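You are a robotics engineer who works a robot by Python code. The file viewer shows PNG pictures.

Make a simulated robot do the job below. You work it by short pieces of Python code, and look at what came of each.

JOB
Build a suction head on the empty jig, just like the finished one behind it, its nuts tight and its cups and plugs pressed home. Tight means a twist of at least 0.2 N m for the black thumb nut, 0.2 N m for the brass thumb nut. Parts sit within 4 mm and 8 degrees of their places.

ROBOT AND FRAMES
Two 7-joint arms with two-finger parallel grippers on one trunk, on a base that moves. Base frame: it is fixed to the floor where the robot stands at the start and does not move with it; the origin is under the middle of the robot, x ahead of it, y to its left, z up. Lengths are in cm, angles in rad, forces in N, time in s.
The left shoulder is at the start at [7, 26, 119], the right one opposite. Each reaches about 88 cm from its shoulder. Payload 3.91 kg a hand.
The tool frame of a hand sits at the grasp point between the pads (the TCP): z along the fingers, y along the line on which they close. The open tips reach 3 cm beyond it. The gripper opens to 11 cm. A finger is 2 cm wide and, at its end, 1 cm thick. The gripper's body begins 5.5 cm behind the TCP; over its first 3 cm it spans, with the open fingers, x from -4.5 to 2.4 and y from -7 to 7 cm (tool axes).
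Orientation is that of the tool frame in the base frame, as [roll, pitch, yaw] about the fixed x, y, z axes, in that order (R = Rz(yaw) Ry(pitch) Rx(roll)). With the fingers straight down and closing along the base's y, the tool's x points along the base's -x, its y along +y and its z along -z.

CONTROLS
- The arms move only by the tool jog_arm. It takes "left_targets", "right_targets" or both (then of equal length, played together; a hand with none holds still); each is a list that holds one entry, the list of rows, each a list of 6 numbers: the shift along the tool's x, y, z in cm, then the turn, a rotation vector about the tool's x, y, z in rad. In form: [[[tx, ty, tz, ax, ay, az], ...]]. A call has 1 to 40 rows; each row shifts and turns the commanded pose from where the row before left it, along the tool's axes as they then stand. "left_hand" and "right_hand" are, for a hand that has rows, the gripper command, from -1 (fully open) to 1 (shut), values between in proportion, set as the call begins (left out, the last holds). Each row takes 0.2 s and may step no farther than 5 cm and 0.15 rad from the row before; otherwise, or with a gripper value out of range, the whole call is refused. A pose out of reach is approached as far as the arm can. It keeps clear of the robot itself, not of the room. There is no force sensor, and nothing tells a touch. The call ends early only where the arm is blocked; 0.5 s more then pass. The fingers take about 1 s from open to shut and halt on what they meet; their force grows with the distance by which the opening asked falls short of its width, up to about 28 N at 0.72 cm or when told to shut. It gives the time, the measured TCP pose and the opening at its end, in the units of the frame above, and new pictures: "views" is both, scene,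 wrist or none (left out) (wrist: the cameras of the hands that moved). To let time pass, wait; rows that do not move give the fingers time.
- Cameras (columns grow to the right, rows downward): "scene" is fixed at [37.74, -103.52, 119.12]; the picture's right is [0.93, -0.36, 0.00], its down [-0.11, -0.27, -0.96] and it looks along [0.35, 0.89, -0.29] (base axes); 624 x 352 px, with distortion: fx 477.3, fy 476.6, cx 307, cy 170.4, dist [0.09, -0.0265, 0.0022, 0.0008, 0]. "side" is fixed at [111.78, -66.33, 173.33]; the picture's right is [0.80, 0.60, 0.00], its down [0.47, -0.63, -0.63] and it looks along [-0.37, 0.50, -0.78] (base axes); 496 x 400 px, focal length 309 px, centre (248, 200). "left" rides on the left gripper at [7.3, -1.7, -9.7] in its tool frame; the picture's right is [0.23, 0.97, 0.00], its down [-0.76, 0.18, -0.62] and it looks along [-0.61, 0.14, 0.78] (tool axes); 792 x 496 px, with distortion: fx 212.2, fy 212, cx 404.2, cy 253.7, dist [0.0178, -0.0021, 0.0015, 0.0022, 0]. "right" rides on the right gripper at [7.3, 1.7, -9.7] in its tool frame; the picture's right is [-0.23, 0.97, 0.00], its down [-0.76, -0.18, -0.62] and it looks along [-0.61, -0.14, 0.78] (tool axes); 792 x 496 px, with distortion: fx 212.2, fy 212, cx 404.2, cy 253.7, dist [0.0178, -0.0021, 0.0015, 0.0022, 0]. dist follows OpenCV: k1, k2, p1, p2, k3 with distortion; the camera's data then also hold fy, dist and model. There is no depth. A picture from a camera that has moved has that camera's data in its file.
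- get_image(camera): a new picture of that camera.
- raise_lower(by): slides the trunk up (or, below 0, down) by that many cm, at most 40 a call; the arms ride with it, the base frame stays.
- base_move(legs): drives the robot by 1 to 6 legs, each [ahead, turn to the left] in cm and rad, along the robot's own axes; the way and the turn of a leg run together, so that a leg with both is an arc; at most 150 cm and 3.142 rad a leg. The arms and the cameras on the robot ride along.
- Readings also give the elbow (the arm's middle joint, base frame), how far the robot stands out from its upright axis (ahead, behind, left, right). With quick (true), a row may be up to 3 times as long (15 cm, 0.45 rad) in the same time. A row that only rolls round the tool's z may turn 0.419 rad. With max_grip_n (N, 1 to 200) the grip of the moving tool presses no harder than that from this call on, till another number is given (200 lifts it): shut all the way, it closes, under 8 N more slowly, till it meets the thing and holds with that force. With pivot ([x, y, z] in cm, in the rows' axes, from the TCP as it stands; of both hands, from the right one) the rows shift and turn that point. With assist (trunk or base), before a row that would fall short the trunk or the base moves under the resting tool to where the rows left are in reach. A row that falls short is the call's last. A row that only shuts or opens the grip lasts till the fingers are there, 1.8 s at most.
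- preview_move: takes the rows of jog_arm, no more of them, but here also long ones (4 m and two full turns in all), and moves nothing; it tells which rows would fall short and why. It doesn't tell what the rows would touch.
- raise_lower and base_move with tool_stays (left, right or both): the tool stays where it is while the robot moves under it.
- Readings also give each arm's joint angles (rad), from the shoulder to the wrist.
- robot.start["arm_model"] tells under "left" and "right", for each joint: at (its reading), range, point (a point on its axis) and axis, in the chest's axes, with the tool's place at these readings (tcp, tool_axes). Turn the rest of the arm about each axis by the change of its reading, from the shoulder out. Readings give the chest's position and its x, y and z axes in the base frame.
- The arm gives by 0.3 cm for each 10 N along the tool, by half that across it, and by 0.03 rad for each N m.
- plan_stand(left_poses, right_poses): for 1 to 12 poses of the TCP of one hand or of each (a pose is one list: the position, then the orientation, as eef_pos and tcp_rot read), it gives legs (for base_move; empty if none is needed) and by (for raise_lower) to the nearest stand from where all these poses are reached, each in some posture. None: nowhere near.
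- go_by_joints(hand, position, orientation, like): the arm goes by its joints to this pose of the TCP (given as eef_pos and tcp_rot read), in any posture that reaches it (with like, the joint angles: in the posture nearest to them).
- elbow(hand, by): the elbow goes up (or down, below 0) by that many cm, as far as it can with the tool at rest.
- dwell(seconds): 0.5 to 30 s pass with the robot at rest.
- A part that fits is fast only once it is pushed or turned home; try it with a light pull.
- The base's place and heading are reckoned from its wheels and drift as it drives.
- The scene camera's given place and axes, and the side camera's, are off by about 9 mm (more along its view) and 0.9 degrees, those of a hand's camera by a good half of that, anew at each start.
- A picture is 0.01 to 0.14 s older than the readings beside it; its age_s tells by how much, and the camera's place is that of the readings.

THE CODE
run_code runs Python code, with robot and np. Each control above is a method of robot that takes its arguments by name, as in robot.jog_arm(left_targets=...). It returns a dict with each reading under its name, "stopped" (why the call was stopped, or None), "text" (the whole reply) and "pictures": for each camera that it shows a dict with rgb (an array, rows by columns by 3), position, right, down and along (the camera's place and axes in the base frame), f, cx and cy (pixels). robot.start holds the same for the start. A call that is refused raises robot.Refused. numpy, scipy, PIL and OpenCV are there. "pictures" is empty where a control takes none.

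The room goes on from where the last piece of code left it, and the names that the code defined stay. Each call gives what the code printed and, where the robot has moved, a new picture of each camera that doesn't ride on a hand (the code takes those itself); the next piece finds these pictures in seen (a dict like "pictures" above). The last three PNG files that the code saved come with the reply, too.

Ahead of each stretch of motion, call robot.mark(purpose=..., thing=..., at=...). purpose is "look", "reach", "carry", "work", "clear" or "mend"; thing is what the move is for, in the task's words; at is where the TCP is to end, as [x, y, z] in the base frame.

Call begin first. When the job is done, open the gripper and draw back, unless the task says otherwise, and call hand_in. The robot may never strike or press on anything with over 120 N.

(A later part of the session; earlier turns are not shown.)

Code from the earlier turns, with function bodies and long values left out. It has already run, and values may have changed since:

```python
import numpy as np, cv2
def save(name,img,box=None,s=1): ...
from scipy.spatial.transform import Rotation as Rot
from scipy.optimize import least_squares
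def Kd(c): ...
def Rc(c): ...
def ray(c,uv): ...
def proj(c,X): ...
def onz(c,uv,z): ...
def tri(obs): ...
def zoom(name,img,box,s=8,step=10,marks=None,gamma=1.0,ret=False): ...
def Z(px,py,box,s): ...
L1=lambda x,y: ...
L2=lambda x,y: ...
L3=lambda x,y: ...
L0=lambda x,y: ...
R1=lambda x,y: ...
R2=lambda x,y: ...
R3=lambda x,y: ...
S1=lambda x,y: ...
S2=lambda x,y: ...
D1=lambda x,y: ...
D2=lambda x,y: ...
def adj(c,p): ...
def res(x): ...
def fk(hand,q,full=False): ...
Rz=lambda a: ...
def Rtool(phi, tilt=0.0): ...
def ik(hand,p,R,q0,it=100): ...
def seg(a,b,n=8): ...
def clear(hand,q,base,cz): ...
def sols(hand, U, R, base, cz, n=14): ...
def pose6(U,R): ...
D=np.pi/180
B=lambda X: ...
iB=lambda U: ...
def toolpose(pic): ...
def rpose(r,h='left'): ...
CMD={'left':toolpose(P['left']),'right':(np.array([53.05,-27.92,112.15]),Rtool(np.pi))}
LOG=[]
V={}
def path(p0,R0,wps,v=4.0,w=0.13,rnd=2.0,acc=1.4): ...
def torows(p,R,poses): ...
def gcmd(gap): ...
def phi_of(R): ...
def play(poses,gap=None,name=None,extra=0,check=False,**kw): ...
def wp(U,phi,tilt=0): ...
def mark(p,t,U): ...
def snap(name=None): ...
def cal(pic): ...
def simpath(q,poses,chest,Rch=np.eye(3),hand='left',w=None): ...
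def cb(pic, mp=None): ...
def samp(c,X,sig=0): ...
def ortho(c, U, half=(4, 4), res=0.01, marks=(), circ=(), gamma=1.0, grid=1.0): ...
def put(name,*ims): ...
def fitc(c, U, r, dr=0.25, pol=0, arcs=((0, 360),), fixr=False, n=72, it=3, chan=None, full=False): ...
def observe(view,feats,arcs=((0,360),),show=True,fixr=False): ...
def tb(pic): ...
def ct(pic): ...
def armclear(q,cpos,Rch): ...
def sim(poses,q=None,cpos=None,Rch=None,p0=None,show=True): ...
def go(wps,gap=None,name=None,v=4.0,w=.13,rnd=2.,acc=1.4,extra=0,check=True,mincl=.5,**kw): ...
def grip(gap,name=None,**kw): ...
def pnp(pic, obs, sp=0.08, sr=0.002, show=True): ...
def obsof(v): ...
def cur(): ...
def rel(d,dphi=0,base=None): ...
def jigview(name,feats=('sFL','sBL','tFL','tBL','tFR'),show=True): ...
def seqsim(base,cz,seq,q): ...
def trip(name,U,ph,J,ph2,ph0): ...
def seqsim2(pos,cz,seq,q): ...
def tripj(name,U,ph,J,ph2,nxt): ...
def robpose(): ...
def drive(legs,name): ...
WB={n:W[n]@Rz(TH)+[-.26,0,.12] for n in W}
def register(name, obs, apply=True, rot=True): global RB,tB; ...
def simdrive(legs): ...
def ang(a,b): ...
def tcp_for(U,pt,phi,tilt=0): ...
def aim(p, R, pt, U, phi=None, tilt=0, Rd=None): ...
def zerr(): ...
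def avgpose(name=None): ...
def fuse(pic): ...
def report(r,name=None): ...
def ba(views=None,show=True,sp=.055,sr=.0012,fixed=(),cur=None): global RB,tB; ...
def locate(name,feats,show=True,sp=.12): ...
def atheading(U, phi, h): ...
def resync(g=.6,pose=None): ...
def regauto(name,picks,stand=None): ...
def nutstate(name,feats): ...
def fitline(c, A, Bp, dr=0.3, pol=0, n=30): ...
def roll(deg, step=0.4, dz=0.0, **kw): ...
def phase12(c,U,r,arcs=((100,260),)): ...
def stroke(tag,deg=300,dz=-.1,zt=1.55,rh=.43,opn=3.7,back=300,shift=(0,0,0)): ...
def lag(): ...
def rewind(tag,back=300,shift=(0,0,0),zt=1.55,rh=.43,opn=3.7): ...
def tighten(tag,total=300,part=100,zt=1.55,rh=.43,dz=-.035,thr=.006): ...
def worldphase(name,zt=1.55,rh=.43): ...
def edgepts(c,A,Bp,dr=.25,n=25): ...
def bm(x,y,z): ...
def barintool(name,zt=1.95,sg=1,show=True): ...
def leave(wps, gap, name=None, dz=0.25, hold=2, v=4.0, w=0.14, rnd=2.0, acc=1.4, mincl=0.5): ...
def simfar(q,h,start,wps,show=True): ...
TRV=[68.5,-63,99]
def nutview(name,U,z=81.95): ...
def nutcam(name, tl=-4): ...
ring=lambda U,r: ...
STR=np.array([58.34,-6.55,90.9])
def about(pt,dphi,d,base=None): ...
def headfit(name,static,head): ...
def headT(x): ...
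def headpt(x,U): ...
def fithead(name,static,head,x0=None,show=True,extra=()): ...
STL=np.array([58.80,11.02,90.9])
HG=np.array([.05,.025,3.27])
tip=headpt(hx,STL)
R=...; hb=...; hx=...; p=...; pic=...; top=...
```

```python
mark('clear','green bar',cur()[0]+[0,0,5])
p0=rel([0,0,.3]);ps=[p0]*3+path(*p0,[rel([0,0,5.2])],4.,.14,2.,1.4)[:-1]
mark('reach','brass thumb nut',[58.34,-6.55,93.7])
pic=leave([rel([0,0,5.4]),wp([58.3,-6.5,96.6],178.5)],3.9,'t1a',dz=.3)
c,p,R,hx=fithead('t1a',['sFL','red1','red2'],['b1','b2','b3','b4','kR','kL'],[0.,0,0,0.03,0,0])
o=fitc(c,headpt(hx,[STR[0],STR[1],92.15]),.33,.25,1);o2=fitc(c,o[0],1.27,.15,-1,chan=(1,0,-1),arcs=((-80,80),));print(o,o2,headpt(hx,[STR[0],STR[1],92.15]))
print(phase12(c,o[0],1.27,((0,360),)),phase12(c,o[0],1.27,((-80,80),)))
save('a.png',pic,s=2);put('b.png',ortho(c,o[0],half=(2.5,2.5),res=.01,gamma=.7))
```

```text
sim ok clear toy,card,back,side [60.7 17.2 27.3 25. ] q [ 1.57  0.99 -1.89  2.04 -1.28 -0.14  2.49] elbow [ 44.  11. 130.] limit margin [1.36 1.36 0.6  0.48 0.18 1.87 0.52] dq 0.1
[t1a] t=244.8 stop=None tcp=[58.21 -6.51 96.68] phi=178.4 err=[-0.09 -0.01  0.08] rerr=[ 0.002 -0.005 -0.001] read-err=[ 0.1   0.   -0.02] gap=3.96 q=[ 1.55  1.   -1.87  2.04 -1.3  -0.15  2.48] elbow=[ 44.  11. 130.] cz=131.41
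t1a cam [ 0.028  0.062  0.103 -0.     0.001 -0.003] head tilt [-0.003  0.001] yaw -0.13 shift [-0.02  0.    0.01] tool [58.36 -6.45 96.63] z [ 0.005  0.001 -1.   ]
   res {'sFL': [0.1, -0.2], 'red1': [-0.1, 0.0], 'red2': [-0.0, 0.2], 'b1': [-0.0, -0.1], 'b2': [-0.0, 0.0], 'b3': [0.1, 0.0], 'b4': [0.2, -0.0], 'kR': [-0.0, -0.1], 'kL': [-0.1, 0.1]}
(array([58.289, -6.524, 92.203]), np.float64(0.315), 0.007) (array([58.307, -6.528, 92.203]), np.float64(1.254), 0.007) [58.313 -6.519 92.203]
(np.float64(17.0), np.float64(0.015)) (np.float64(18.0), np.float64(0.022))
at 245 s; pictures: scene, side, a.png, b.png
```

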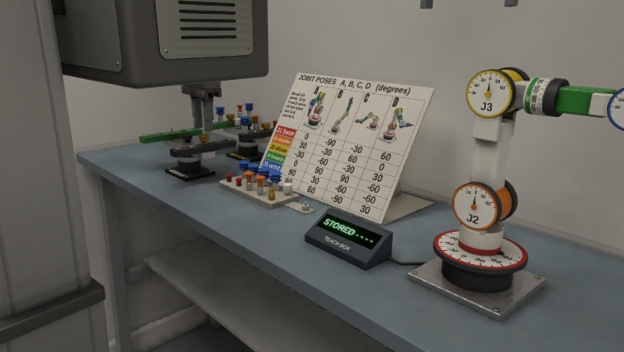

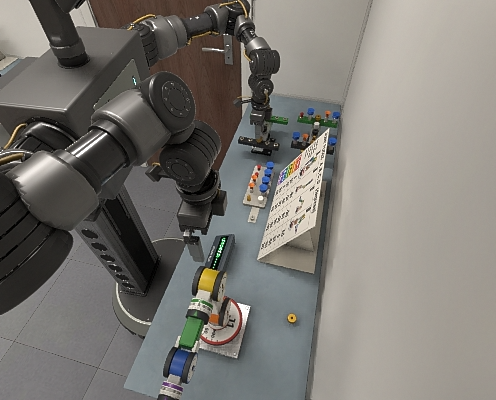

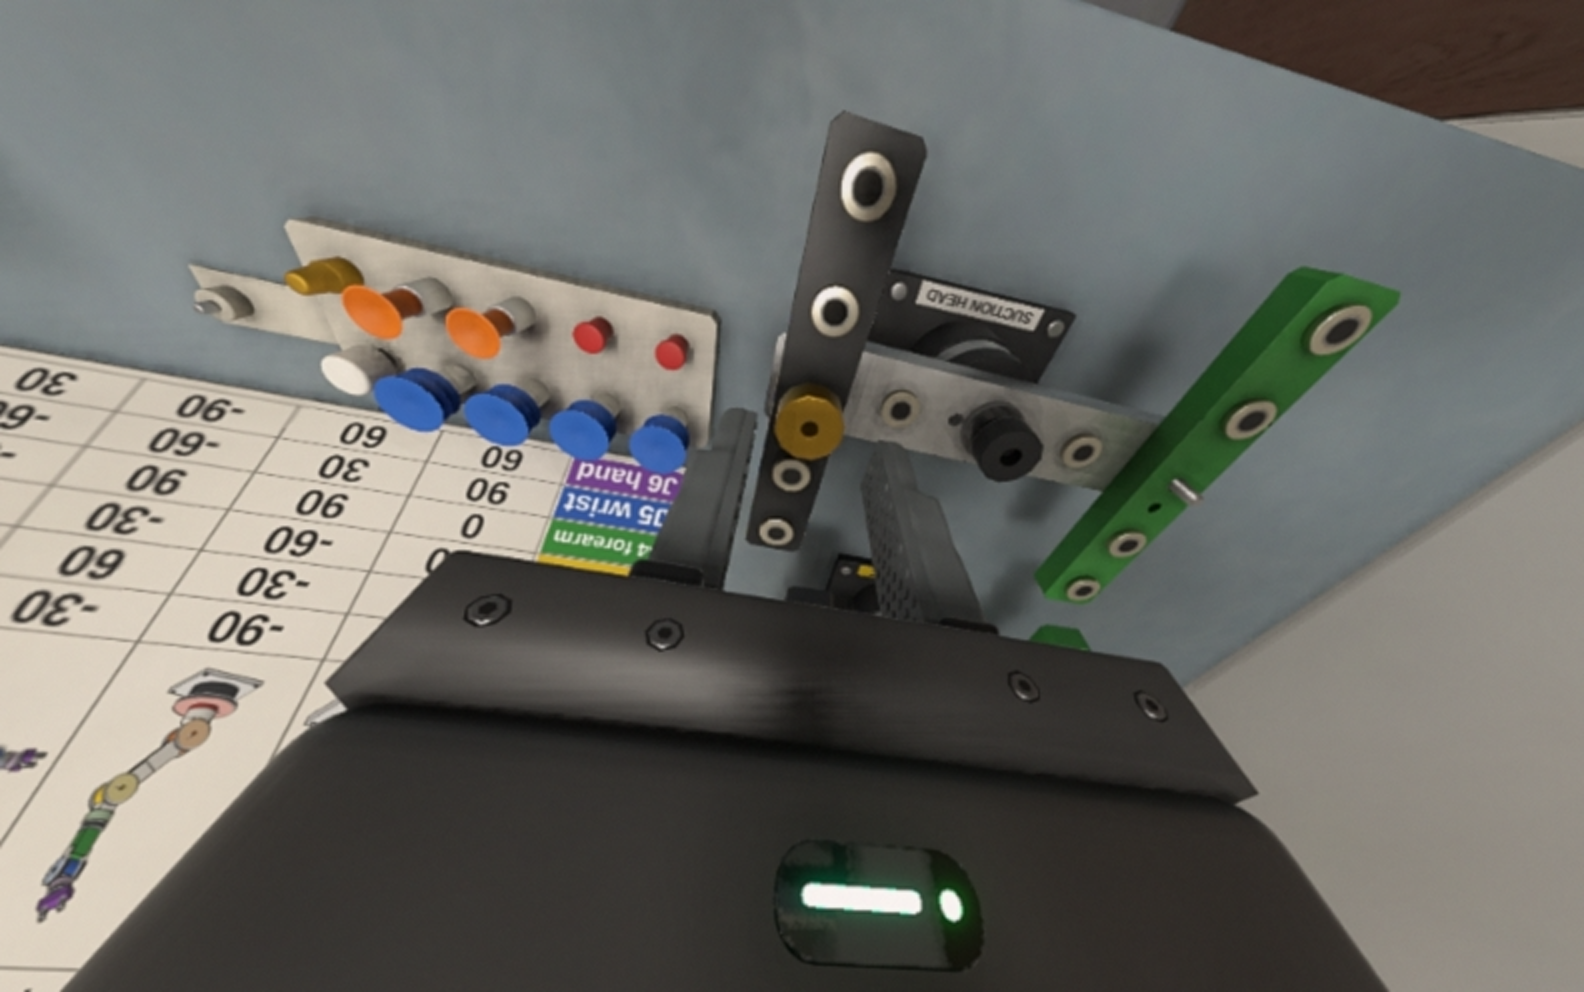

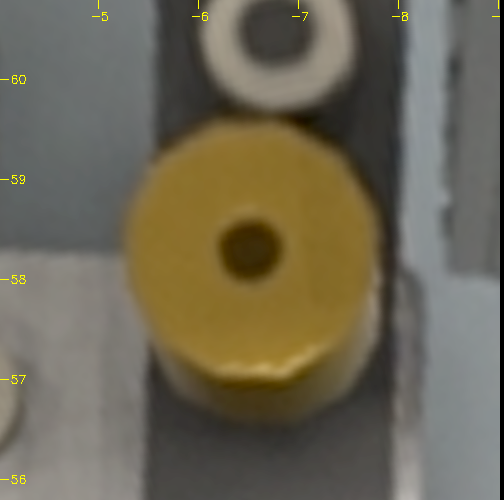

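```python
pic=go([aim(p,R,[0,.02,0],[58.31,-6.52,93.75],182.5)],gap=3.7,name='t1b',v=2.)
def nutrep(name,zt):
    k=ct(V[name]);o=fitc(k,[0,0,zt],.32,.25,1);print('   hole in tool',o[0].round(3),o[1:], 'phase',phase12(k,o[0],1.27,((125,235),)),'zerr',round(zerr(),2),'lag',round(lag(),4));return o[0]
nutrep('t1b',1.58)
mark('work','brass thumb nut',[58.31,-6.52,93.4])
pic=grip(0,'t1c');nutrep('t1c',1.58)
pic=roll(-300,dz=-.1,step=.35,name='t1d');nutrep('t1d',1.58)
c,p,R,hx=fithead('t1d',['red1','bl1','tFR'],['b1','b2','b4'],[0.,0,0,0.0,0,0])
```

```text
sim ok clear toy,card,back,side [60.8 15.7 27.  28.7] q [ 1.48  0.97 -1.88  1.98 -1.24 -0.19  2.51] elbow [ 45.  11. 128.] limit margin [1.43 1.38 0.68 0.49 0.19 1.82 0.49] dq 0.03
[t1b] t=245.8 stop=None tcp=[58.29 -6.64 93.87] phi=-177.9 err=[ 0.05 -0.05  0.14] rerr=[ 0.001 -0.008 -0.004] read-err=[-0.31  0.03 -0.14] gap=3.74 q=[ 1.54  0.98 -1.94  2.01 -1.22 -0.18  2.53] elbow=[ 45.  10. 129.] cz=130.85
   hole in tool [-0.005  0.041  1.58 ] (np.float64(0.32), 0.004) phase (np.float64(24.5), np.float64(0.004)) zerr 0.08 lag -0.0041
[t1c] t=246.6 stop=None tcp=[58.29 -6.63 93.82] phi=-177.9 err=[ 0.04 -0.04  0.1 ] rerr=[ 0.001 -0.008 -0.004] read-err=[-0.3   0.04 -0.13] gap=2.5 q=[ 1.54  0.98 -1.94  2.   -1.22 -0.18  2.53] elbow=[ 45.  10. 129.] cz=130.85
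   hole in tool [-0.023  0.022  1.58 ] (np.float64(0.321), 0.006) phase (np.float64(25.4), np.float64(0.024)) zerr 0.04 lag -0.004
[t1d] t=250.4 stop=None tcp=[58.21 -6.66 93.65] phi=-118.1 err=[-0.03 -0.08  0.02] rerr=[ 0.003 -0.006 -0.007] read-err=[-0.11  0.13  0.11] gap=2.5 q=[ 1.71  0.93 -2.2   2.03 -1.06 -0.15 -2.68] elbow=[ 46.  10. 132.] cz=130.46
   hole in tool [-0.028  0.025  1.58 ] (np.float64(0.322), 0.006) phase (np.float64(21.1), np.float64(0.037)) zerr 0.08 lag -0.0071
t1d cam [-0.118 -0.     0.016 -0.     0.001 -0.002] head tilt [-0.001  0.004] yaw -0.43 shift [ 0.01 -0.02  0.01] tool [58.27 -6.61 93.69] z [ 0.002  0.003 -1.   ]
   res {'red1': [-0.2, 0.1], 'bl1': [-0.0, -0.4], 'tFR': [0.7, 0.4], 'b1': [-0.0, -0.0], 'b2': [-0.0, 0.1], 'b4': [0.0, -0.0]}
at 250 s; pictures: scene, side
```

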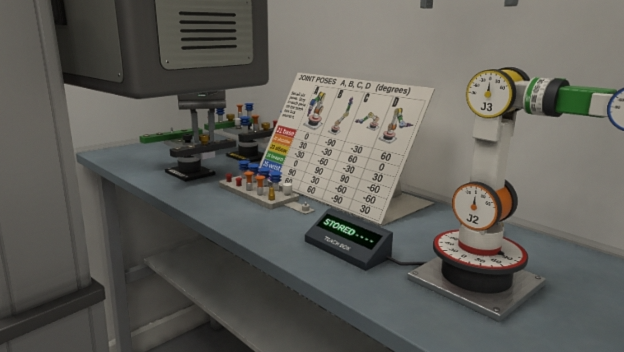

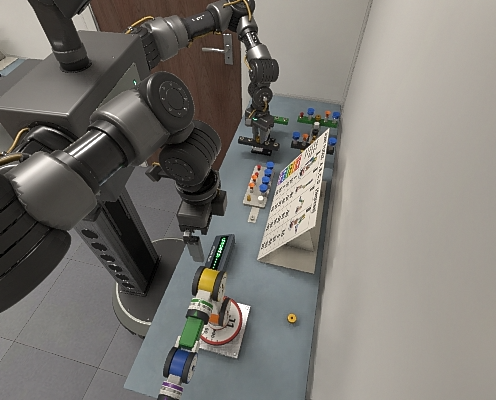

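```python
def nutz(name,static,head,ST_):
    c,p,R,hx=fithead(name,static,head,[0.,0,0,0,0,0],show=False)
    k=ct(V[name]);uv=proj(k,fitc(k,[0,0,1.58],.32,.25,1)[0])
    so=least_squares(lambda z:proj(c,headpt(hx,[ST_[0],ST_[1],z[0]]))-uv,[92.]);print('   nut top',so.x.round(3),'res',so.fun.round(1),'tool',p.round(2),'head',hx[:2].round(3),round(hx[2]/D,2))
    return so.x[0]
SA=['sFL','red1','red2'];HA=['b1','b2','b3','b4','kR','kL']
nutz('t1b',SA,['b1','b2','b3','kR','kL'],STR)
def cyc(tag,SA,HA,ST_,dz=-.085,total=300,back=300,opn=3.7):
    play([rel([0,0,0])],gap=opn,name=tag+'o')
    roll(back,name=tag+'b');nutrep(tag+'b',1.58);z=nutz(tag+'b',SA,HA,ST_)
    grip(0,tag+'g')
    if total: roll(-total,dz=dz,step=.35,name=tag);nutrep(tag,1.58)
    return z
HA=['b1','b2','b3','kR','kL']
cyc('t2',SA,HA,STR)
if lag()<0.002: cyc('t3',SA,HA,STR)
```

```text
nut top [92.102] res [-0.  0.] tool [58.26 -6.56 93.83] head [-0.003  0.006] -0.17
[t2o] t=251.0 stop=None tcp=[58.24 -6.65 93.63] phi=-118.0 err=[-0.01 -0.06  0.01] rerr=[ 0.003 -0.007 -0.007] read-err=[-0.1   0.14  0.11] gap=3.7 q=[ 1.71  0.92 -2.2   2.02 -1.06 -0.15 -2.68] elbow=[ 46.  10. 132.] cz=130.47
[t2b] t=254.5 stop=None tcp=[58.25 -6.58 93.73] phi=-177.6 err=[-0.    0.01  0.11] rerr=[ 0.004 -0.006  0.   ] read-err=[-0.08  0.06  0.04] gap=3.7 q=[ 1.49  0.98 -1.88  2.   -1.25 -0.2   2.52] elbow=[ 44.  11. 128.] cz=131.27
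   hole in tool [0.056 0.047 1.58 ] (np.float64(0.321), 0.004) phase (np.float64(16.5), np.float64(0.008)) zerr 0.13 lag 0.0007
   nut top [92.01] res [ 0.1 -0. ] tool [58.3  -6.58 93.71] head [-0.003  0.007] -0.47
[t2g] t=255.3 stop=None tcp=[58.25 -6.54 93.72] phi=-177.6 err=[0.01 0.04 0.1 ] rerr=[ 0.003 -0.006 -0.   ] read-err=[ 0.03 -0.07 -0.05] gap=2.43 q=[ 1.49  0.98 -1.88  1.99 -1.25 -0.2   2.52] elbow=[ 45.  11. 128.] cz=131.27
[t2] t=259.2 stop=None tcp=[58.27 -6.6  93.71] phi=-118.1 err=[ 0.03 -0.02  0.17] rerr=[ 0.004 -0.007 -0.009] read-err=[-0.16  0.07 -0.13] gap=2.35 q=[ 1.69  0.92 -2.21  2.01 -1.04 -0.16 -2.69] elbow=[ 46.   9. 132.] cz=131.23
   hole in tool [-0.001  0.031  1.58 ] (np.float64(0.325), 0.004) phase (np.float64(0.9), np.float64(0.008)) zerr 0.11 lag -0.0083
[t3o] t=260.0 stop=None tcp=[58.29 -6.6  93.67] phi=-118.1 err=[ 0.04 -0.02  0.13] rerr=[ 0.003 -0.007 -0.007] read-err=[-0.14  0.15  0.05] gap=3.73 q=[ 1.69  0.92 -2.21  2.01 -1.04 -0.16 -2.69] elbow=[ 46.   9. 132.] cz=131.23
[t3b] t=263.5 stop=None tcp=[58.19 -6.58 93.61] phi=-177.8 err=[-0.05  0.01  0.07] rerr=[ 0.004 -0.002 -0.004] read-err=[-0.06  0.11  0.08] gap=3.73 q=[ 1.46  0.98 -1.86  1.98 -1.25 -0.2   2.51] elbow=[ 45.  11. 128.] cz=131.58
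   hole in tool [0.024 0.026 1.58 ] (np.float64(0.319), 0.004) phase (np.float64(3.7), np.float64(0.015)) zerr 0.11 lag -0.0033
   nut top [91.921] res [ 0.1 -0. ] tool [58.28 -6.57 93.66] head [-0.004  0.008] -0.46
[t3g] t=264.3 stop=None tcp=[58.22 -6.58 93.55] phi=-177.8 err=[-0.03  0.01  0.02] rerr=[ 0.004 -0.002 -0.002] read-err=[-0.02  0.06  0.02] gap=2.47 q=[ 1.46  0.98 -1.86  1.98 -1.25 -0.2   2.51] elbow=[ 45.  10. 128.] cz=131.57
[t3] t=268.3 stop=None tcp=[58.24 -6.58 93.47] phi=-117.8 err=[-0.01  0.01  0.01] rerr=[ 0.001 -0.002 -0.003] read-err=[-0.06  0.07 -0.07] gap=2.47 q=[ 1.67  0.92 -2.19  2.   -1.05 -0.16 -2.7 ] elbow=[ 46.   9. 132.] cz=131.47
   hole in tool [-0.004  0.033  1.58 ] (np.float64(0.323), 0.005) phase (np.float64(27.9), np.float64(0.016)) zerr -0.02 lag -0.0035
at 268 s; pictures: scene, side
```

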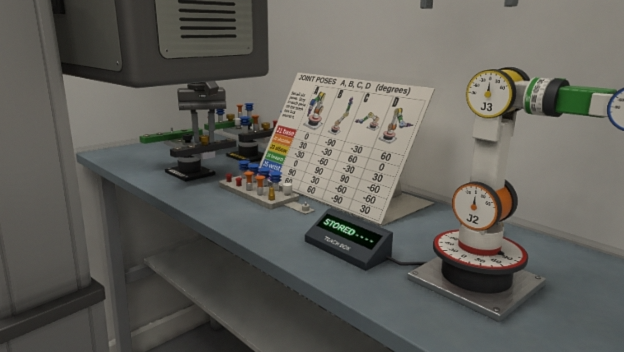

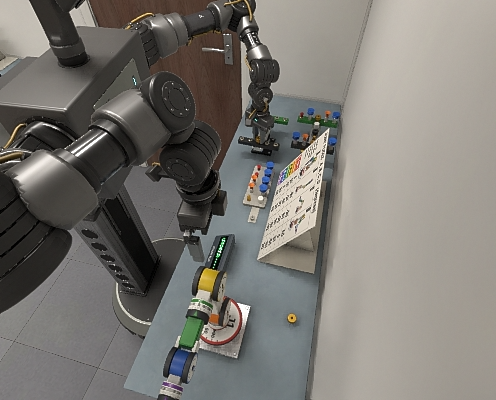

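```python
def cyc2(tag,SA,HA,ST_,up=.07,back=300,parts=(150,150),dz=-.07,thr=.003,opn=3.7):
    play([rel([0,0,up])],gap=opn,name=tag+'o')
    roll(back,name=tag+'b');nutrep(tag+'b',1.7);z=nutz(tag+'b',SA,HA,ST_)
    grip(0,tag+'g');done=0
    for d in parts:
        roll(-d,dz=dz if done==0 else 0,step=.33,name=f'{tag}_{done+d}');done+=d;nutrep(f'{tag}_{done}',1.7)
        if lag()>thr: print('resists after',done);return done
    return 0
r_=cyc2('t4',SA,HA,STR)
```

```text
[t4o] t=269.2 stop=None tcp=[58.32 -6.62 93.58] phi=-117.9 err=[ 0.08 -0.04  0.06] rerr=[ 0.002 -0.006 -0.004] read-err=[-0.17 -0.   -0.03] gap=3.66 q=[ 1.67  0.92 -2.18  2.   -1.05 -0.16 -2.69] elbow=[ 46.   9. 132.] cz=131.47
[t4b] t=272.7 stop=None tcp=[58.13 -6.61 93.55] phi=-177.5 err=[-0.12 -0.02  0.02] rerr=[ 0.002 -0.005  0.002] read-err=[-0.02  0.01 -0.02] gap=3.66 q=[ 1.45  0.98 -1.84  1.99 -1.26 -0.21  2.51] elbow=[ 45.  11. 128.] cz=131.55
   hole in tool [-0.061  0.01   1.7  ] (np.float64(0.322), 0.007) phase (np.float64(10.5), np.float64(0.016)) zerr 0.02 lag 0.0026
   nut top [91.842] res [ 0.1 -0. ] tool [58.28 -6.54 93.57] head [-0.004  0.007] -0.36
[t4g] t=273.4 stop=None tcp=[58.21 -6.56 93.67] phi=-177.9 err=[-0.03  0.03  0.15] rerr=[ 0.003 -0.004 -0.006] read-err=[ 0.04 -0.09  0.05] gap=2.48 q=[ 1.45  0.98 -1.84  1.99 -1.26 -0.21  2.5 ] elbow=[ 44.  11. 128.] cz=131.55
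[t4_150] t=276.0 stop=None tcp=[58.34 -6.6  93.63] phi=31.9 err=[ 0.09 -0.01  0.18] rerr=[-0.001 -0.002 -0.008] read-err=[0.07 0.02 0.01] gap=2.47 q=[ 1.54  0.96 -2.    1.98 -1.16 -0.19 -0.11] elbow=[ 45.  10. 130.] cz=132.13
   hole in tool [-0.012  0.012  1.7  ] (np.float64(0.349), 0.008) phase (np.float64(8.4), np.float64(0.013)) zerr 0.18 lag -0.0073
[t4_300] t=278.3 stop=None tcp=[58.13 -6.62 93.58] phi=-117.9 err=[-0.12 -0.04  0.13] rerr=[ 0.004 -0.005 -0.004] read-err=[0.25 0.   0.02] gap=2.47 q=[ 1.65  0.92 -2.17  2.   -1.06 -0.17 -2.7 ] elbow=[ 46.   9. 132.] cz=131.83
   hole in tool [-0.02   0.032  1.7  ] (np.float64(0.32), 0.006) phase (np.float64(28.7), np.float64(0.026)) zerr 0.14 lag -0.0046
at 278 s; pictures: scene, side
```

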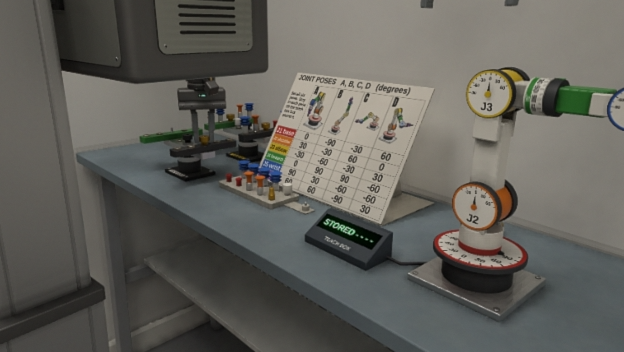

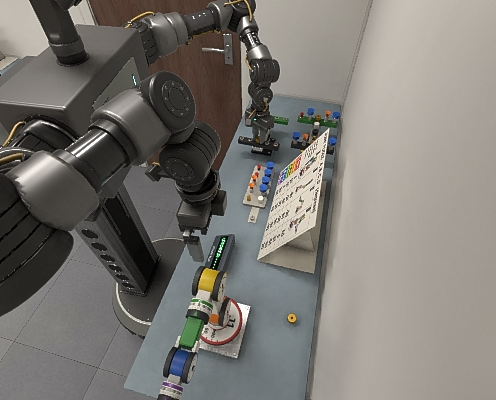

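```python
r_=cyc2('t5',SA,HA,STR,parts=(75,75,75,75),dz=-.05)
```

```text
[t5o] t=278.8 stop=None tcp=[58.17 -6.62 93.57] phi=-117.9 err=[-0.08 -0.03  0.05] rerr=[ 0.003 -0.006 -0.005] read-err=[ 0.23 -0.    0.02] gap=3.71 q=[ 1.65  0.92 -2.17  1.99 -1.06 -0.17 -2.7 ] elbow=[ 46.   9. 132.] cz=131.83
[t5b] t=282.3 stop=None tcp=[58.21 -6.59 93.57] phi=-177.6 err=[-0.04 -0.01  0.05] rerr=[ 0.003 -0.003 -0.   ] read-err=[0.19 0.01 0.07] gap=3.71 q=[ 1.45  0.98 -1.84  1.98 -1.26 -0.21  2.51] elbow=[ 44.  11. 128.] cz=131.59
   hole in tool [0.07  0.004 1.7  ] (np.float64(0.322), 0.005) phase (np.float64(9.8), np.float64(0.025)) zerr 0.08 lag 0.0012
   nut top [91.754] res [ 0.1 -0. ] tool [58.33 -6.54 93.6 ] head [-0.004  0.01 ] -0.51
[t5g] t=282.8 stop=None tcp=[58.38 -6.54 93.57] phi=-177.8 err=[0.13 0.05 0.05] rerr=[ 0.002 -0.005 -0.002] read-err=[ 0.04 -0.06  0.06] gap=2.35 q=[ 1.45  0.98 -1.84  1.98 -1.26 -0.21  2.5 ] elbow=[ 44.  11. 128.] cz=131.59
[t5_75] t=284.4 stop=None tcp=[58.37 -6.54 93.61] phi=107.0 err=[0.12 0.05 0.14] rerr=[ 0.003 -0.005 -0.006] read-err=[ 0.   -0.09  0.  ] gap=2.35 q=[ 1.5   0.98 -1.91  2.   -1.23 -0.2   1.21] elbow=[ 45.  10. 128.] cz=131.08
   hole in tool [0.055 0.022 1.7  ] (np.float64(0.322), 0.004) phase (np.float64(10.0), np.float64(0.012)) zerr 0.14 lag -0.006
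[t5_150] t=285.8 stop=None tcp=[58.31 -6.5  93.5 ] phi=32.3 err=[0.07 0.09 0.03] rerr=[ 0.001 -0.007 -0.002] read-err=[ 0.05 -0.11  0.09] gap=2.35 q=[ 1.56  0.97 -1.99  2.   -1.18 -0.18 -0.09] elbow=[ 45.  10. 129.] cz=131.08
   hole in tool [0.06  0.014 1.7  ] (np.float64(0.351), 0.008) phase (np.float64(7.2), np.float64(0.017)) zerr 0.08 lag -0.0023
[t5_225] t=287.6 stop=None tcp=[58.28 -6.53 93.58] phi=-42.5 err=[0.04 0.05 0.1 ] rerr=[ 0.001 -0.002  0.002] read-err=[ 0.07 -0.05  0.01] gap=2.35 q=[ 1.6   0.96 -2.05  2.   -1.15 -0.17 -1.39] elbow=[ 45.  10. 130.] cz=130.9
   hole in tool [0.06 0.02 1.7 ] (np.float64(0.329), 0.005) phase (np.float64(3.8), np.float64(0.01)) zerr 0.11 lag 0.0029
[t5_300] t=289.1 stop=None tcp=[58.23 -6.61 93.59] phi=-117.1 err=[-0.02 -0.03  0.12] rerr=[ 0.006 -0.002  0.009] read-err=[ 0.12 -0.    0.01] gap=2.38 q=[ 1.64  0.94 -2.13  2.   -1.09 -0.16 -2.68] elbow=[ 46.  10. 131.] cz=130.98
   hole in tool [0.004 0.028 1.7  ] (np.float64(0.317), 0.006) phase (np.float64(0.7), np.float64(0.024)) zerr 0.12 lag 0.0084
resists after 300
at 289 s; pictures: scene, side
```

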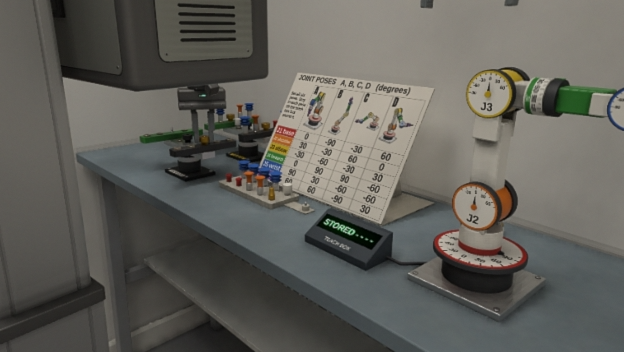

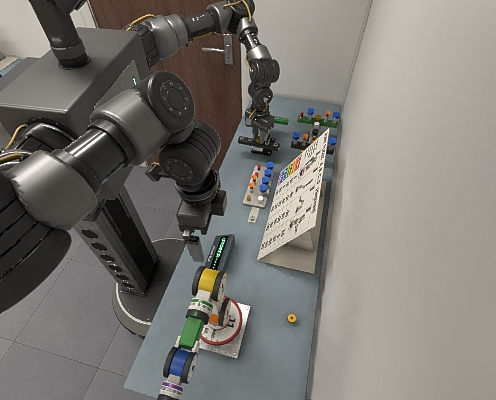

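```python
def relrot(a,b,mask=None):
    # rotation of the hand between two pictures at the same pose, from far background features
    ga,gb=[cv2.cvtColor(V[n]['rgb'],cv2.COLOR_RGB2GRAY) for n in (a,b)]
    m=np.zeros_like(ga);m[:175,:]=255;m[:270,560:]=255
    if mask is not None: m=mask
    p0=cv2.goodFeaturesToTrack(ga,300,.02,5,mask=m);p1,st,_=cv2.calcOpticalFlowPyrLK(ga,gb,p0,None,winSize=(15,15))
    ok=st[:,0]==1;k=ct(V[a]);r0,r1=ray(k,p0[ok,0].astype(float)),ray(k,p1[ok,0].astype(float))
    c=cb(V[a]);X=onz(c,p0[ok,0].astype(float),82.);d=np.clip(np.linalg.norm(X-c['position'],axis=1),15,60)[:,None]
    def f(x):
        Y=Rot.from_rotvec(x[:3]).inv().apply(k['position']+r0*d-x[3:])-k['position'];Y/=np.linalg.norm(Y,axis=1)[:,None];return np.r_[((Y-r1)*212).ravel(),x[3:]/.1*.2]
    so=least_squares(f,np.zeros(6),loss='cauchy',f_scale=.2);return so.x.round(4),int(ok.sum())
for a in ['t1d','t2','t3','t4_300']: print(a,relrot(a,'t5_300'))
for n in ['t1d','t2','t3','t4_300','t5_300']:
    c,p,R,hx=fithead(n,['red1','bl1','tFR'],['b1','b2','b4'],[0.,0,0,0.0,0,0],show=False);print(n,round(np.degrees(np.arctan2(R[1,0],R[0,0])),2),hx[:2].round(3),round(hx[2]/D,2))
print([n for n in V if n.startswith('k')])
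```

```text
t1d (array([-0.007,  0.001, -0.017, -0.003, -0.015,  0.059]), 230)
t2 (array([-0.005,  0.001, -0.015,  0.036,  0.023, -0.019]), 235)
t3 (array([-0.002, -0.001, -0.011,  0.028,  0.069, -0.044]), 231)
t4_300 (array([-0.002, -0.001, -0.011,  0.018,  0.031, -0.033]), 231)
t1d -117.93 [-0.001  0.004] -0.43
t2 -117.98 [-0.004  0.003] -0.45
t3 -117.69 [0.    0.005] -0.27
t4_300 -117.73 [-0.001  0.004] -0.47
t5_300 -117.01 [-0.003  0.006] -0.74
['k1o', 'k1b', 'k1g', 'k1', 'k2o', 'k2b', 'k2g', 'k2', 'k3o', 'k3b', 'k3g', 'k3_100', 'k3_200', 'k3_300', 'k4o', 'k4b', 'k4g', 'k4_60', 'k4_120', 'k4_180', 'k4_240', 'k5_0', 'k5_1', 'k6', 'k7']
at 289 s; pictures: none, as the robot has not moved
```

```python
play([rel([0,0,.0])],gap=3.5,name='t6o');print(relrot('t5_300','t6o'),lag())
roll(60,name='t6b');nutrep('t6b',1.8)
grip(0,'t6g');nutrep('t6g',1.8)
roll(-50,step=.25,name='t6');nutrep('t6',1.8)
c,p,R,hx=fithead('t6',['red1','bl1','tFR'],['b1','b2','b4'],[0.,0,0,0.0,0,0]);print(np.degrees(np.arctan2(R[1,0],R[0,0])),np.degrees(np.arctan2(cur()[1][1,0],cur()[1][0,0])))
```

```text
[t6o] t=290.4 stop=None tcp=[58.14 -6.63 93.48] phi=-117.7 err=[-0.1  -0.04  0.01] rerr=[ 0.003 -0.003 -0.001] read-err=[ 0.08 -0.02  0.09] gap=3.46 q=[ 1.64  0.94 -2.13  2.01 -1.09 -0.16 -2.69] elbow=[ 46.  10. 131.] cz=130.98
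(array([-0.   ,  0.003,  0.012, -0.009,  0.014,  0.057]), 247) -0.001632683557741181
[t6b] t=291.7 stop=None tcp=[58.19 -6.56 93.58] phi=-57.4 err=[-0.05  0.03  0.11] rerr=[0.    0.001 0.004] read-err=[ 0.02 -0.04  0.03] gap=3.46 q=[ 1.6   0.96 -2.06  2.   -1.13 -0.17 -1.65] elbow=[ 46.  10. 131.] cz=131.17
   hole in tool [ 0.04  -0.003  1.8  ] (np.float64(0.325), 0.004) phase (np.float64(29.0), np.float64(0.027)) zerr 0.12 lag 0.004
[t6g] t=292.5 stop=None tcp=[58.21 -6.63 93.68] phi=-57.5 err=[-0.03 -0.05  0.2 ] rerr=[ 0.003 -0.001  0.002] read-err=[-0.    0.15 -0.14] gap=2.44 q=[ 1.6   0.95 -2.06  2.   -1.14 -0.17 -1.65] elbow=[ 46.  10. 131.] cz=131.17
   hole in tool [0.044 0.026 1.8  ] (np.float64(0.321), 0.005) phase (np.float64(28.6), np.float64(0.024)) zerr 0.14 lag 0.002
[t6] t=293.9 stop=None tcp=[58.14 -6.63 93.48] phi=-108.1 err=[-0.11 -0.04  0.01] rerr=[ 0.005 -0.004 -0.008] read-err=[0.08 0.11 0.03] gap=2.41 q=[ 1.64  0.94 -2.12  2.01 -1.11 -0.17 -2.52] elbow=[ 46.  10. 131.] cz=130.99
   hole in tool [0.003 0.032 1.8  ] (np.float64(0.322), 0.005) phase (np.float64(15.3), np.float64(0.017)) zerr 0.02 lag -0.0071
t6 cam [-0.094  0.039 -0.046 -0.     0.001 -0.003] head tilt [-0.     0.003] yaw -0.66 shift [ 0.01 -0.02  0.01] tool [58.26 -6.57 93.56] z [ 0.     0.004 -1.   ]
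   res {'red1': [-0.1, 0.1], 'bl1': [-0.1, -0.5], 'tFR': [0.5, 0.5], 'b1': [0.0, -0.0], 'b2': [-0.0, 0.0], 'b4': [0.0, -0.0]}
-107.87097258996137 -107.62924092253716
at 294 s; pictures: scene, side
```

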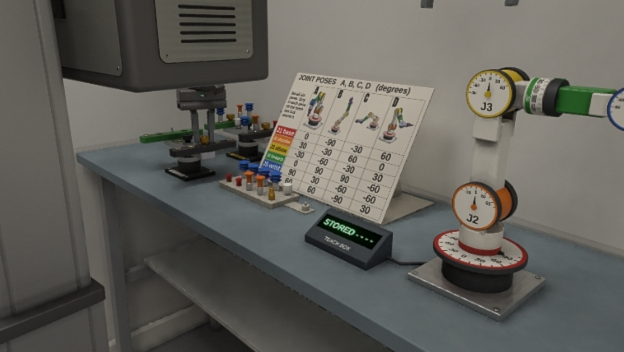

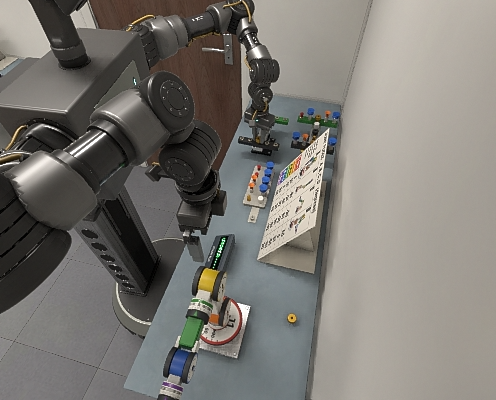

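```python
def nutims(names,zt=1.8):
    ims=[]
    for n in names:
        k=ct(V[n]);o=fitc(k,[0,0,zt],.32,.25,1)[0];im=ortho(k,o,half=(2.3,1.6),res=.0125,gamma=.65);cv2.putText(im,n,(40,im.shape[0]-8),0,.6,(255,255,255),1);ims.append(im)
    return ims
put('a.png',*nutims(['t5g','t5_75','t5_150','t5_225','t5_300','t6o']))
put('b.png',*nutims(['t6b','t6g','t6','t4b','t4_300','t5o']))
for l in LOG[-30:]:
    a,b,c_=l;print(round(Rot.from_matrix(a[1]@c_[1].T).as_rotvec()[2],4),round(Rot.from_matrix(b[1]@c_[1].T).as_rotvec()[2],4),end=' | ')
print(len(LOG))
for i,l in enumerate(LOG):
    a,b,c_=l;x=.7*Rot.from_matrix(b[1]@c_[1].T).as_rotvec()[2]+.3*Rot.from_matrix(a[1]@c_[1].T).as_rotvec()[2]
    nm=[n for n in V if n!='last' and 'tp' in V[n] and np.abs(V[n]['tp'][0]-b[0]).max()<.25 and np.abs(V[n]['tp'][1]-b[1]).max()<.004 and n.startswith('k')]
    if nm: print(i,nm,round(x,4))
```

```text
-0.0009 -0.0031 | -0.0009 -0.0023 | 0.0012 -0.001 | -0.0033 -0.0044 | -0.0033 -0.0042 | -0.0065 -0.0074 | -0.0065 -0.0072 | 0.0017 0.0003 | 0.0017 -0.0003 | -0.0075 -0.0086 | -0.0075 -0.0074 | -0.0024 -0.0037 | -0.0023 -0.0025 | -0.0035 -0.0035 | -0.0035 -0.0042 | 0.0037 0.0021 | -0.0053 -0.0056 | -0.0065 -0.0076 | -0.0055 -0.0042 | -0.0055 -0.005 | 0.0047 -0.0003 | -0.0023 -0.0023 | -0.0055 -0.0061 | -0.0035 -0.0018 | 0.0045 0.0022 | 0.0075 0.0088 | -0.0035 -0.0008 | 0.0043 0.0039 | 0.0013 0.0023 | -0.0061 -0.0075 | 151
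56 ['k2b', 'k2g'] 0.0025
57 ['k1b', 'k2b', 'k2g'] 0.0018
58 ['k2o', 'k3o'] -0.0053
59 ['k1o', 'k1', 'k2', 'k3o', 'k3_300', 'k4o'] 0.0006
60 ['k1b', 'k2g'] -0.0004
61 ['k1g', 'k2g'] -0.0014
62 ['k1o', 'k1', 'k2', 'k3o', 'k3_300', 'k4o'] -0.0014
63 ['k1o', 'k2o'] -0.0023
64 ['k2b', 'k3b', 'k3g', 'k4b'] 0.0061
65 ['k1b', 'k1g', 'k2g', 'k3g', 'k4g'] -0.0023
66 ['k1o', 'k1', 'k2o', 'k2', 'k3o', 'k3_300', 'k4o'] -0.0007
67 ['k1o', 'k1', 'k2o', 'k2', 'k3o', 'k3_300', 'k4o'] -0.0022
68 ['k1b', 'k2b', 'k3b', 'k3g'] 0.0027
69 ['k1b', 'k1g', 'k2b', 'k2g', 'k3b', 'k3g', 'k4g'] 0.0021
70 ['k3_100'] 0.0002
71 ['k3_200'] 0.0018
72 ['k1', 'k2o', 'k2', 'k3o', 'k3_300', 'k4o'] -0.0026
73 ['k1', 'k2', 'k3o', 'k3_300', 'k4o'] -0.0028
74 ['k2b', 'k4b'] 0.0045
75 ['k1b', 'k2g', 'k3b', 'k3g', 'k4g'] -0.0025
76 ['k4_60'] -0.0037
77 ['k4_120'] 0.0014
78 ['k4_180'] 0.0026
79 ['k4_240'] 0.0106
80 ['k5_0'] 0.0134
81 ['k5_1'] 0.0152
82 ['k6'] 0.0006
83 ['k7'] -0.0037
at 294 s; pictures: a.png, b.png
```

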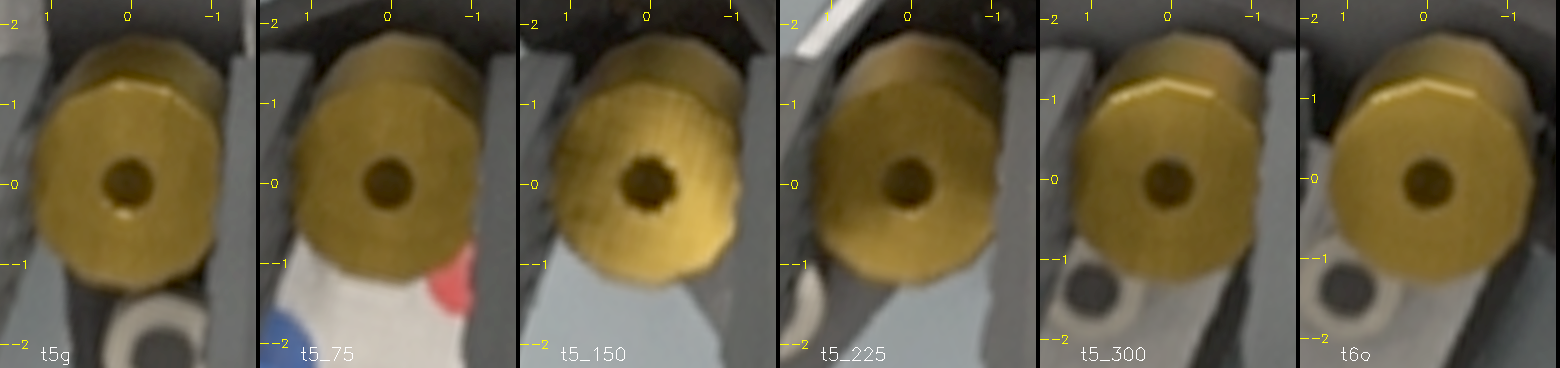

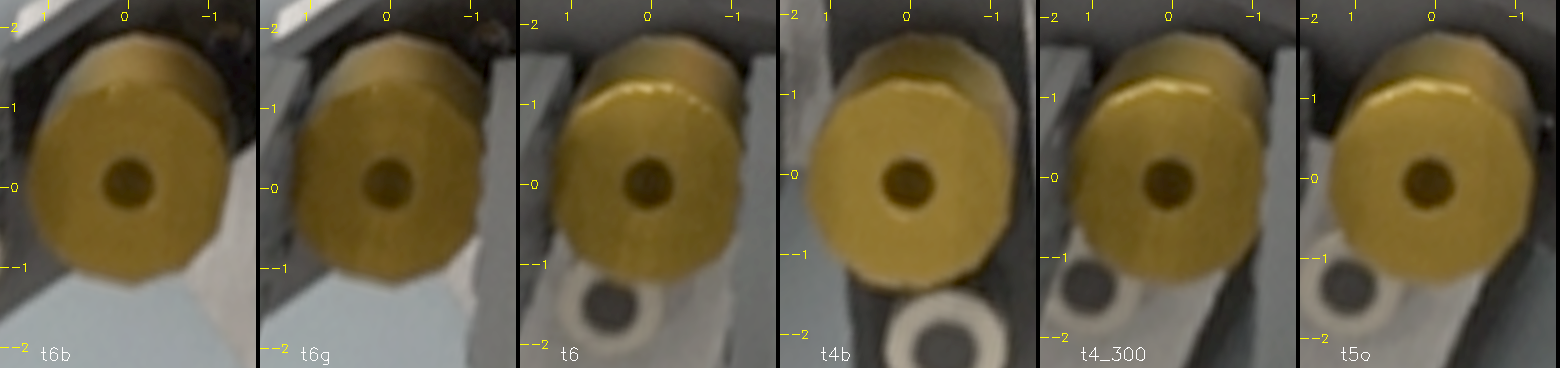

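```python
roll(-6,step=.03,name='t7');nutrep('t7',1.8)
c,p,R,hx=fithead('t7',['red1','bl1','tFR'],['b1','b2','b4'],[0.,0,0,0.0,0,0]);print(np.degrees(np.arctan2(R[1,0],R[0,0])),np.degrees(np.arctan2(cur()[1][1,0],cur()[1][0,0])))
put('a.png',*nutims(['t6g','t6','t7']))
```

```text
[t7] t=295.2 stop=None tcp=[58.17 -6.59 93.52] phi=-113.3 err=[-0.08 -0.01  0.04] rerr=[ 0.004 -0.006  0.006] read-err=[ 0.06  0.1  -0.01] gap=2.34 q=[ 1.64  0.94 -2.12  2.01 -1.1  -0.17 -2.62] elbow=[ 46.  10. 131.] cz=130.99
   hole in tool [0.017 0.033 1.8  ] (np.float64(0.324), 0.005) phase (np.float64(8.3), np.float64(0.012)) zerr 0.04 lag 0.0071
t7 cam [-0.07   0.024 -0.027 -0.     0.001 -0.003] head tilt [-0.001  0.003] yaw -0.67 shift [ 0.01 -0.01  0.  ] tool [58.26 -6.55 93.55] z [ 0.002  0.003 -1.   ]
   res {'red1': [-0.2, 0.1], 'bl1': [-0.0, -0.5], 'tFR': [0.6, 0.5], 'b1': [0.0, -0.1], 'b2': [-0.0, 0.1], 'b4': [0.0, -0.0]}
-113.05963889120649 -113.62920921268089
at 295 s; pictures: scene, side, a.png
```

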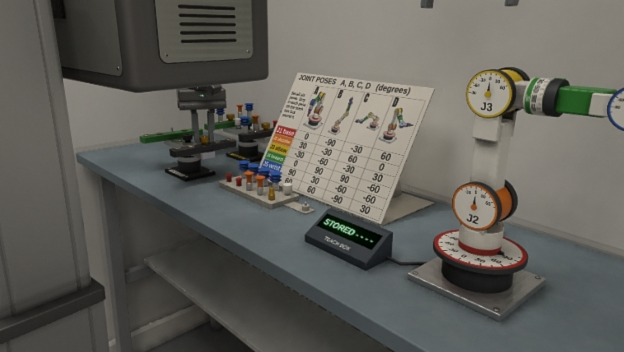

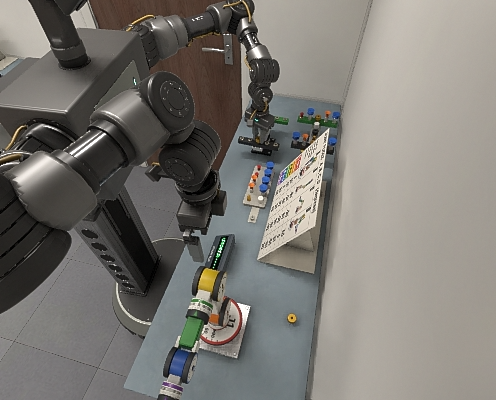

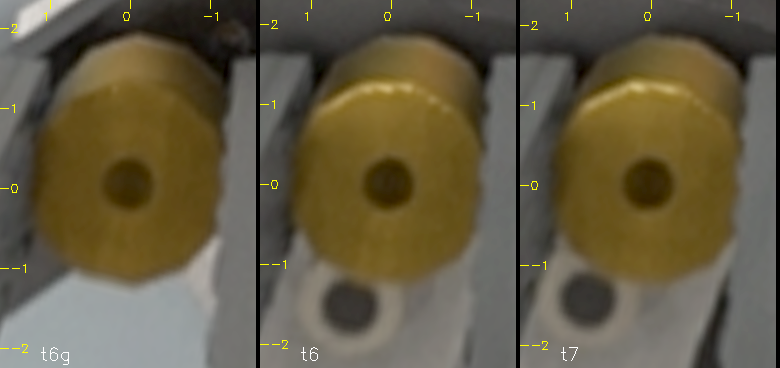

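```python
N2=np.array([83.99,-71.1,83.5])
for ph in (-90,-105,-120,-135):
    t=atheading(TRV,max(ph,-100),-45)
    ps=path(*CMD['left'],[rel([0,0,4.5]),t],4.,.14,2.,1.4);print('phi',ph,len(ps))
    ok,mn,q=sim(ps)
    simfar(q,-45,wp(TRV,max(ph,-100)),[wp([79,-66.5,97],(ph+max(ph,-100))/2),wp(N2+[-.7,.3,8],ph),wp(N2+[0,0,3],ph),wp(N2,ph)])
c=cb(V['g3']);print('wall foot',onz(c,L0(540,300),80.),onz(c,L0(538,500),80.),onz(c,L0(543,50),80.))
c=cb(V['g5']);print('wall foot',onz(c,L0(418,520),80.),onz(c,L0(315,50),80.))
zoom('a.png',V['g5'],(100,100,330,300),s=4)
```

```text
phi -90 13
sim ok clear toy,card,back,side [47.4 11.  19.1 29.3] q [ 1.68  0.61 -1.95  2.02 -1.25 -0.06 -0.97] elbow [ 55.   1. 133.] limit margin [1.23 1.01 0.45 0.44 0.22 1.86 0.38] dq 0.05
sim ok clear toy,card,back,side [ 2.8  7.3  1.3 73.7] q [ 1.37  0.32 -2.13  0.87 -0.97  0.23 -1.68] elbow [ 74. -53. 122.] limit margin [1.29 0.72 0.44 0.52 0.23 1.78 1.32] dq 0.19
phi -105 12
sim ok clear toy,card,back,side [46.3 11.6 19.8 29.3] q [ 1.68  0.61 -1.96  2.02 -1.24 -0.06 -1.14] elbow [ 55.   1. 133.] limit margin [1.23 1.01 0.45 0.44 0.23 1.86 0.38] dq 0.05
sim ok clear toy,card,back,side [ 2.   7.7  1.  73.7] q [ 1.38  0.31 -2.14  0.87 -0.95  0.24 -1.93] elbow [ 74. -53. 122.] limit margin [1.29 0.72 0.42 0.52 0.23 1.77 1.07] dq 0.19
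phi -120 12
sim ok clear toy,card,back,side [46.3 11.6 19.8 29.3] q [ 1.68  0.61 -1.96  2.02 -1.24 -0.06 -1.14] elbow [ 55.   1. 133.] limit margin [1.23 1.01 0.45 0.44 0.23 1.86 0.38] dq 0.05
sim ok clear toy,card,back,side [ 2.   7.9  1.  73.7] q [ 1.39  0.31 -2.18  0.88 -0.93  0.25 -2.17] elbow [ 74. -53. 123.] limit margin [1.29 0.71 0.39 0.52 0.23 1.75 0.83] dq 0.18
phi -135 12
sim ok clear toy,card,back,side [46.3 11.6 19.8 29.3] q [ 1.68  0.61 -1.96  2.02 -1.24 -0.06 -1.14] elbow [ 55.   1. 133.] limit margin [1.23 1.01 0.45 0.44 0.23 1.86 0.38] dq 0.05
sim ok clear toy,card,back,side [ 2.   7.6  1.6 73.7] q [ 1.4   0.31 -2.21  0.89 -0.91  0.27 -2.41] elbow [ 74. -53. 123.] limit margin [1.29 0.71 0.36 0.52 0.23 1.74 0.6 ] dq 0.17
wall foot [ 90.68  -73.094  80.   ] [ 90.712 -59.667  80.   ] [ 90.594 -82.202  80.   ]
wall foot [ 90.597 -67.589  80.   ] [ 90.468 -81.261  80.   ]
at 295 s; pictures: a.png
```

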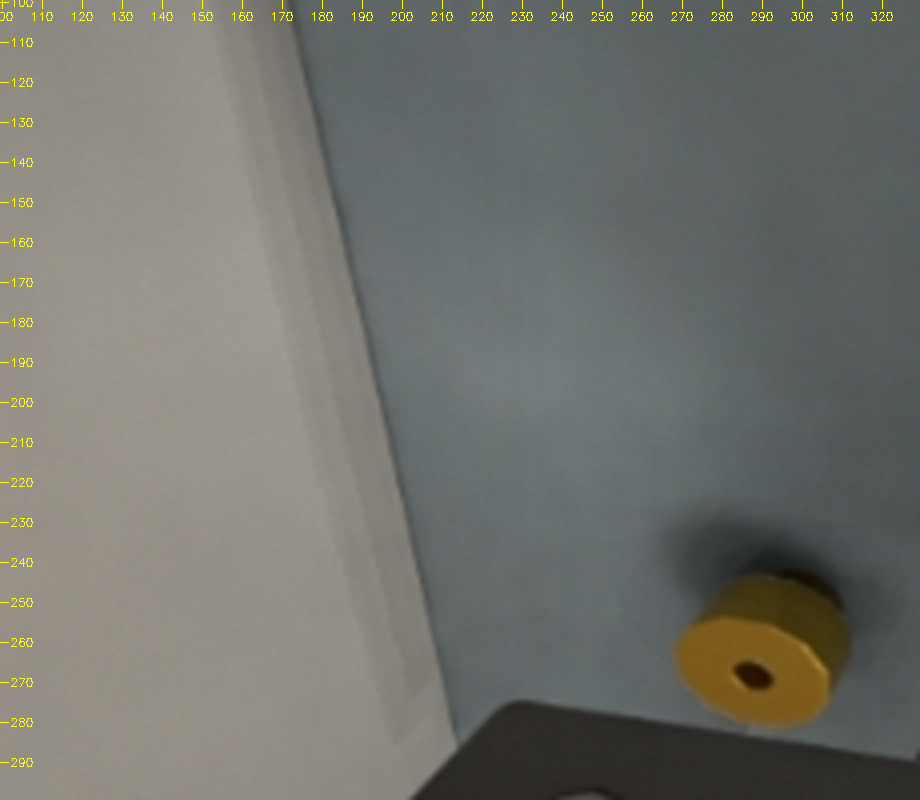

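```python
mark('clear','brass thumb nut',cur()[0]+[0,0,4.5])
t=atheading(TRV,-92,-45)
p0=rel([0,0,0.]);ps=[p0]*2+path(*p0,[rel([0,0,4.5]),t],4.,.14,2.,1.4);sim(ps)
mark('reach','brass thumb nut',N2)
pic=play(ps,3.9,'m1',check=True)
try: _=fithead('m1',['red1','red2','bl1','tFR'],['b2','b3','b4','kR'],[0.,0,0,0,0,0])
except Exception as ex: print(ex)
save('b.png',pic,s=2)
pic=drive([[0,float(-45*D-robpose()[2])]],'m2')
save('a.png',pic,s=2)
c=cb(pic)
for k in ['bn2','tb1','tb4']: print(k,(proj(c,WB[k])*2+.5).round(0))
```

```text
sim ok clear toy,card,back,side [47.3 11.1 19.2 29.3] q [ 1.68  0.61 -1.95  2.02 -1.24 -0.06 -1.  ] elbow [ 55.   1. 133.] limit margin [1.23 1.01 0.45 0.44 0.22 1.85 0.37] dq 0.05
[m1] t=298.9 stop=None tcp=[ 62.73 -19.68  99.04] phi=-42.5 err=[0.04 0.12 0.04] rerr=[ 0.     0.002 -0.006] read-err=[-0.07 -0.09  0.  ] gap=3.94 q=[ 1.69  0.61 -1.95  2.03 -1.25 -0.05 -1.  ] elbow=[ 55.   1. 134.] cz=130.79
m1 cam [-0.026  0.004  0.028  0.    -0.    -0.002] head tilt [ 0.031 -0.024] yaw 0.46 shift [0.01 0.04 0.02] tool [ 62.69 -19.69  99.01] z [-0.     0.001 -1.   ]
   res {'red1': [-0.1, 0.3], 'red2': [-0.1, -0.0], 'bl1': [0.3, -0.4], 'tFR': [-0.3, 0.3], 'b2': [-0.2, 0.1], 'b3': [0.7, -0.5], 'b4': [-0.2, 0.1], 'kR': [0.9, -0.2]}
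end 19.1 -47.5 -45.0 left clear [ 2.4  5.3  6.4 39.6] right clear [ 5.5 28.9 23. ]
[m2] t=301.7 stop=None tcp=[ 68.53 -62.88  99.03] phi=-92.4 err=[ 0.11 -0.02  0.03] rerr=[ 0.002  0.001 -0.006] read-err=[ 0.09 -0.1   0.13] gap=3.94 q=[ 1.69  0.61 -1.95  2.03 -1.25 -0.05 -1.  ] elbow=[ 79. -44. 133.] cz=130.79
[35.69, -37.94, -0.382] [ 19.168 -47.446  -0.785]
bn2 [504.  67.]
tb1 [1054.  207.]
tb4 [808. 144.]
at 302 s; pictures: scene, side, b.png, a.png
```

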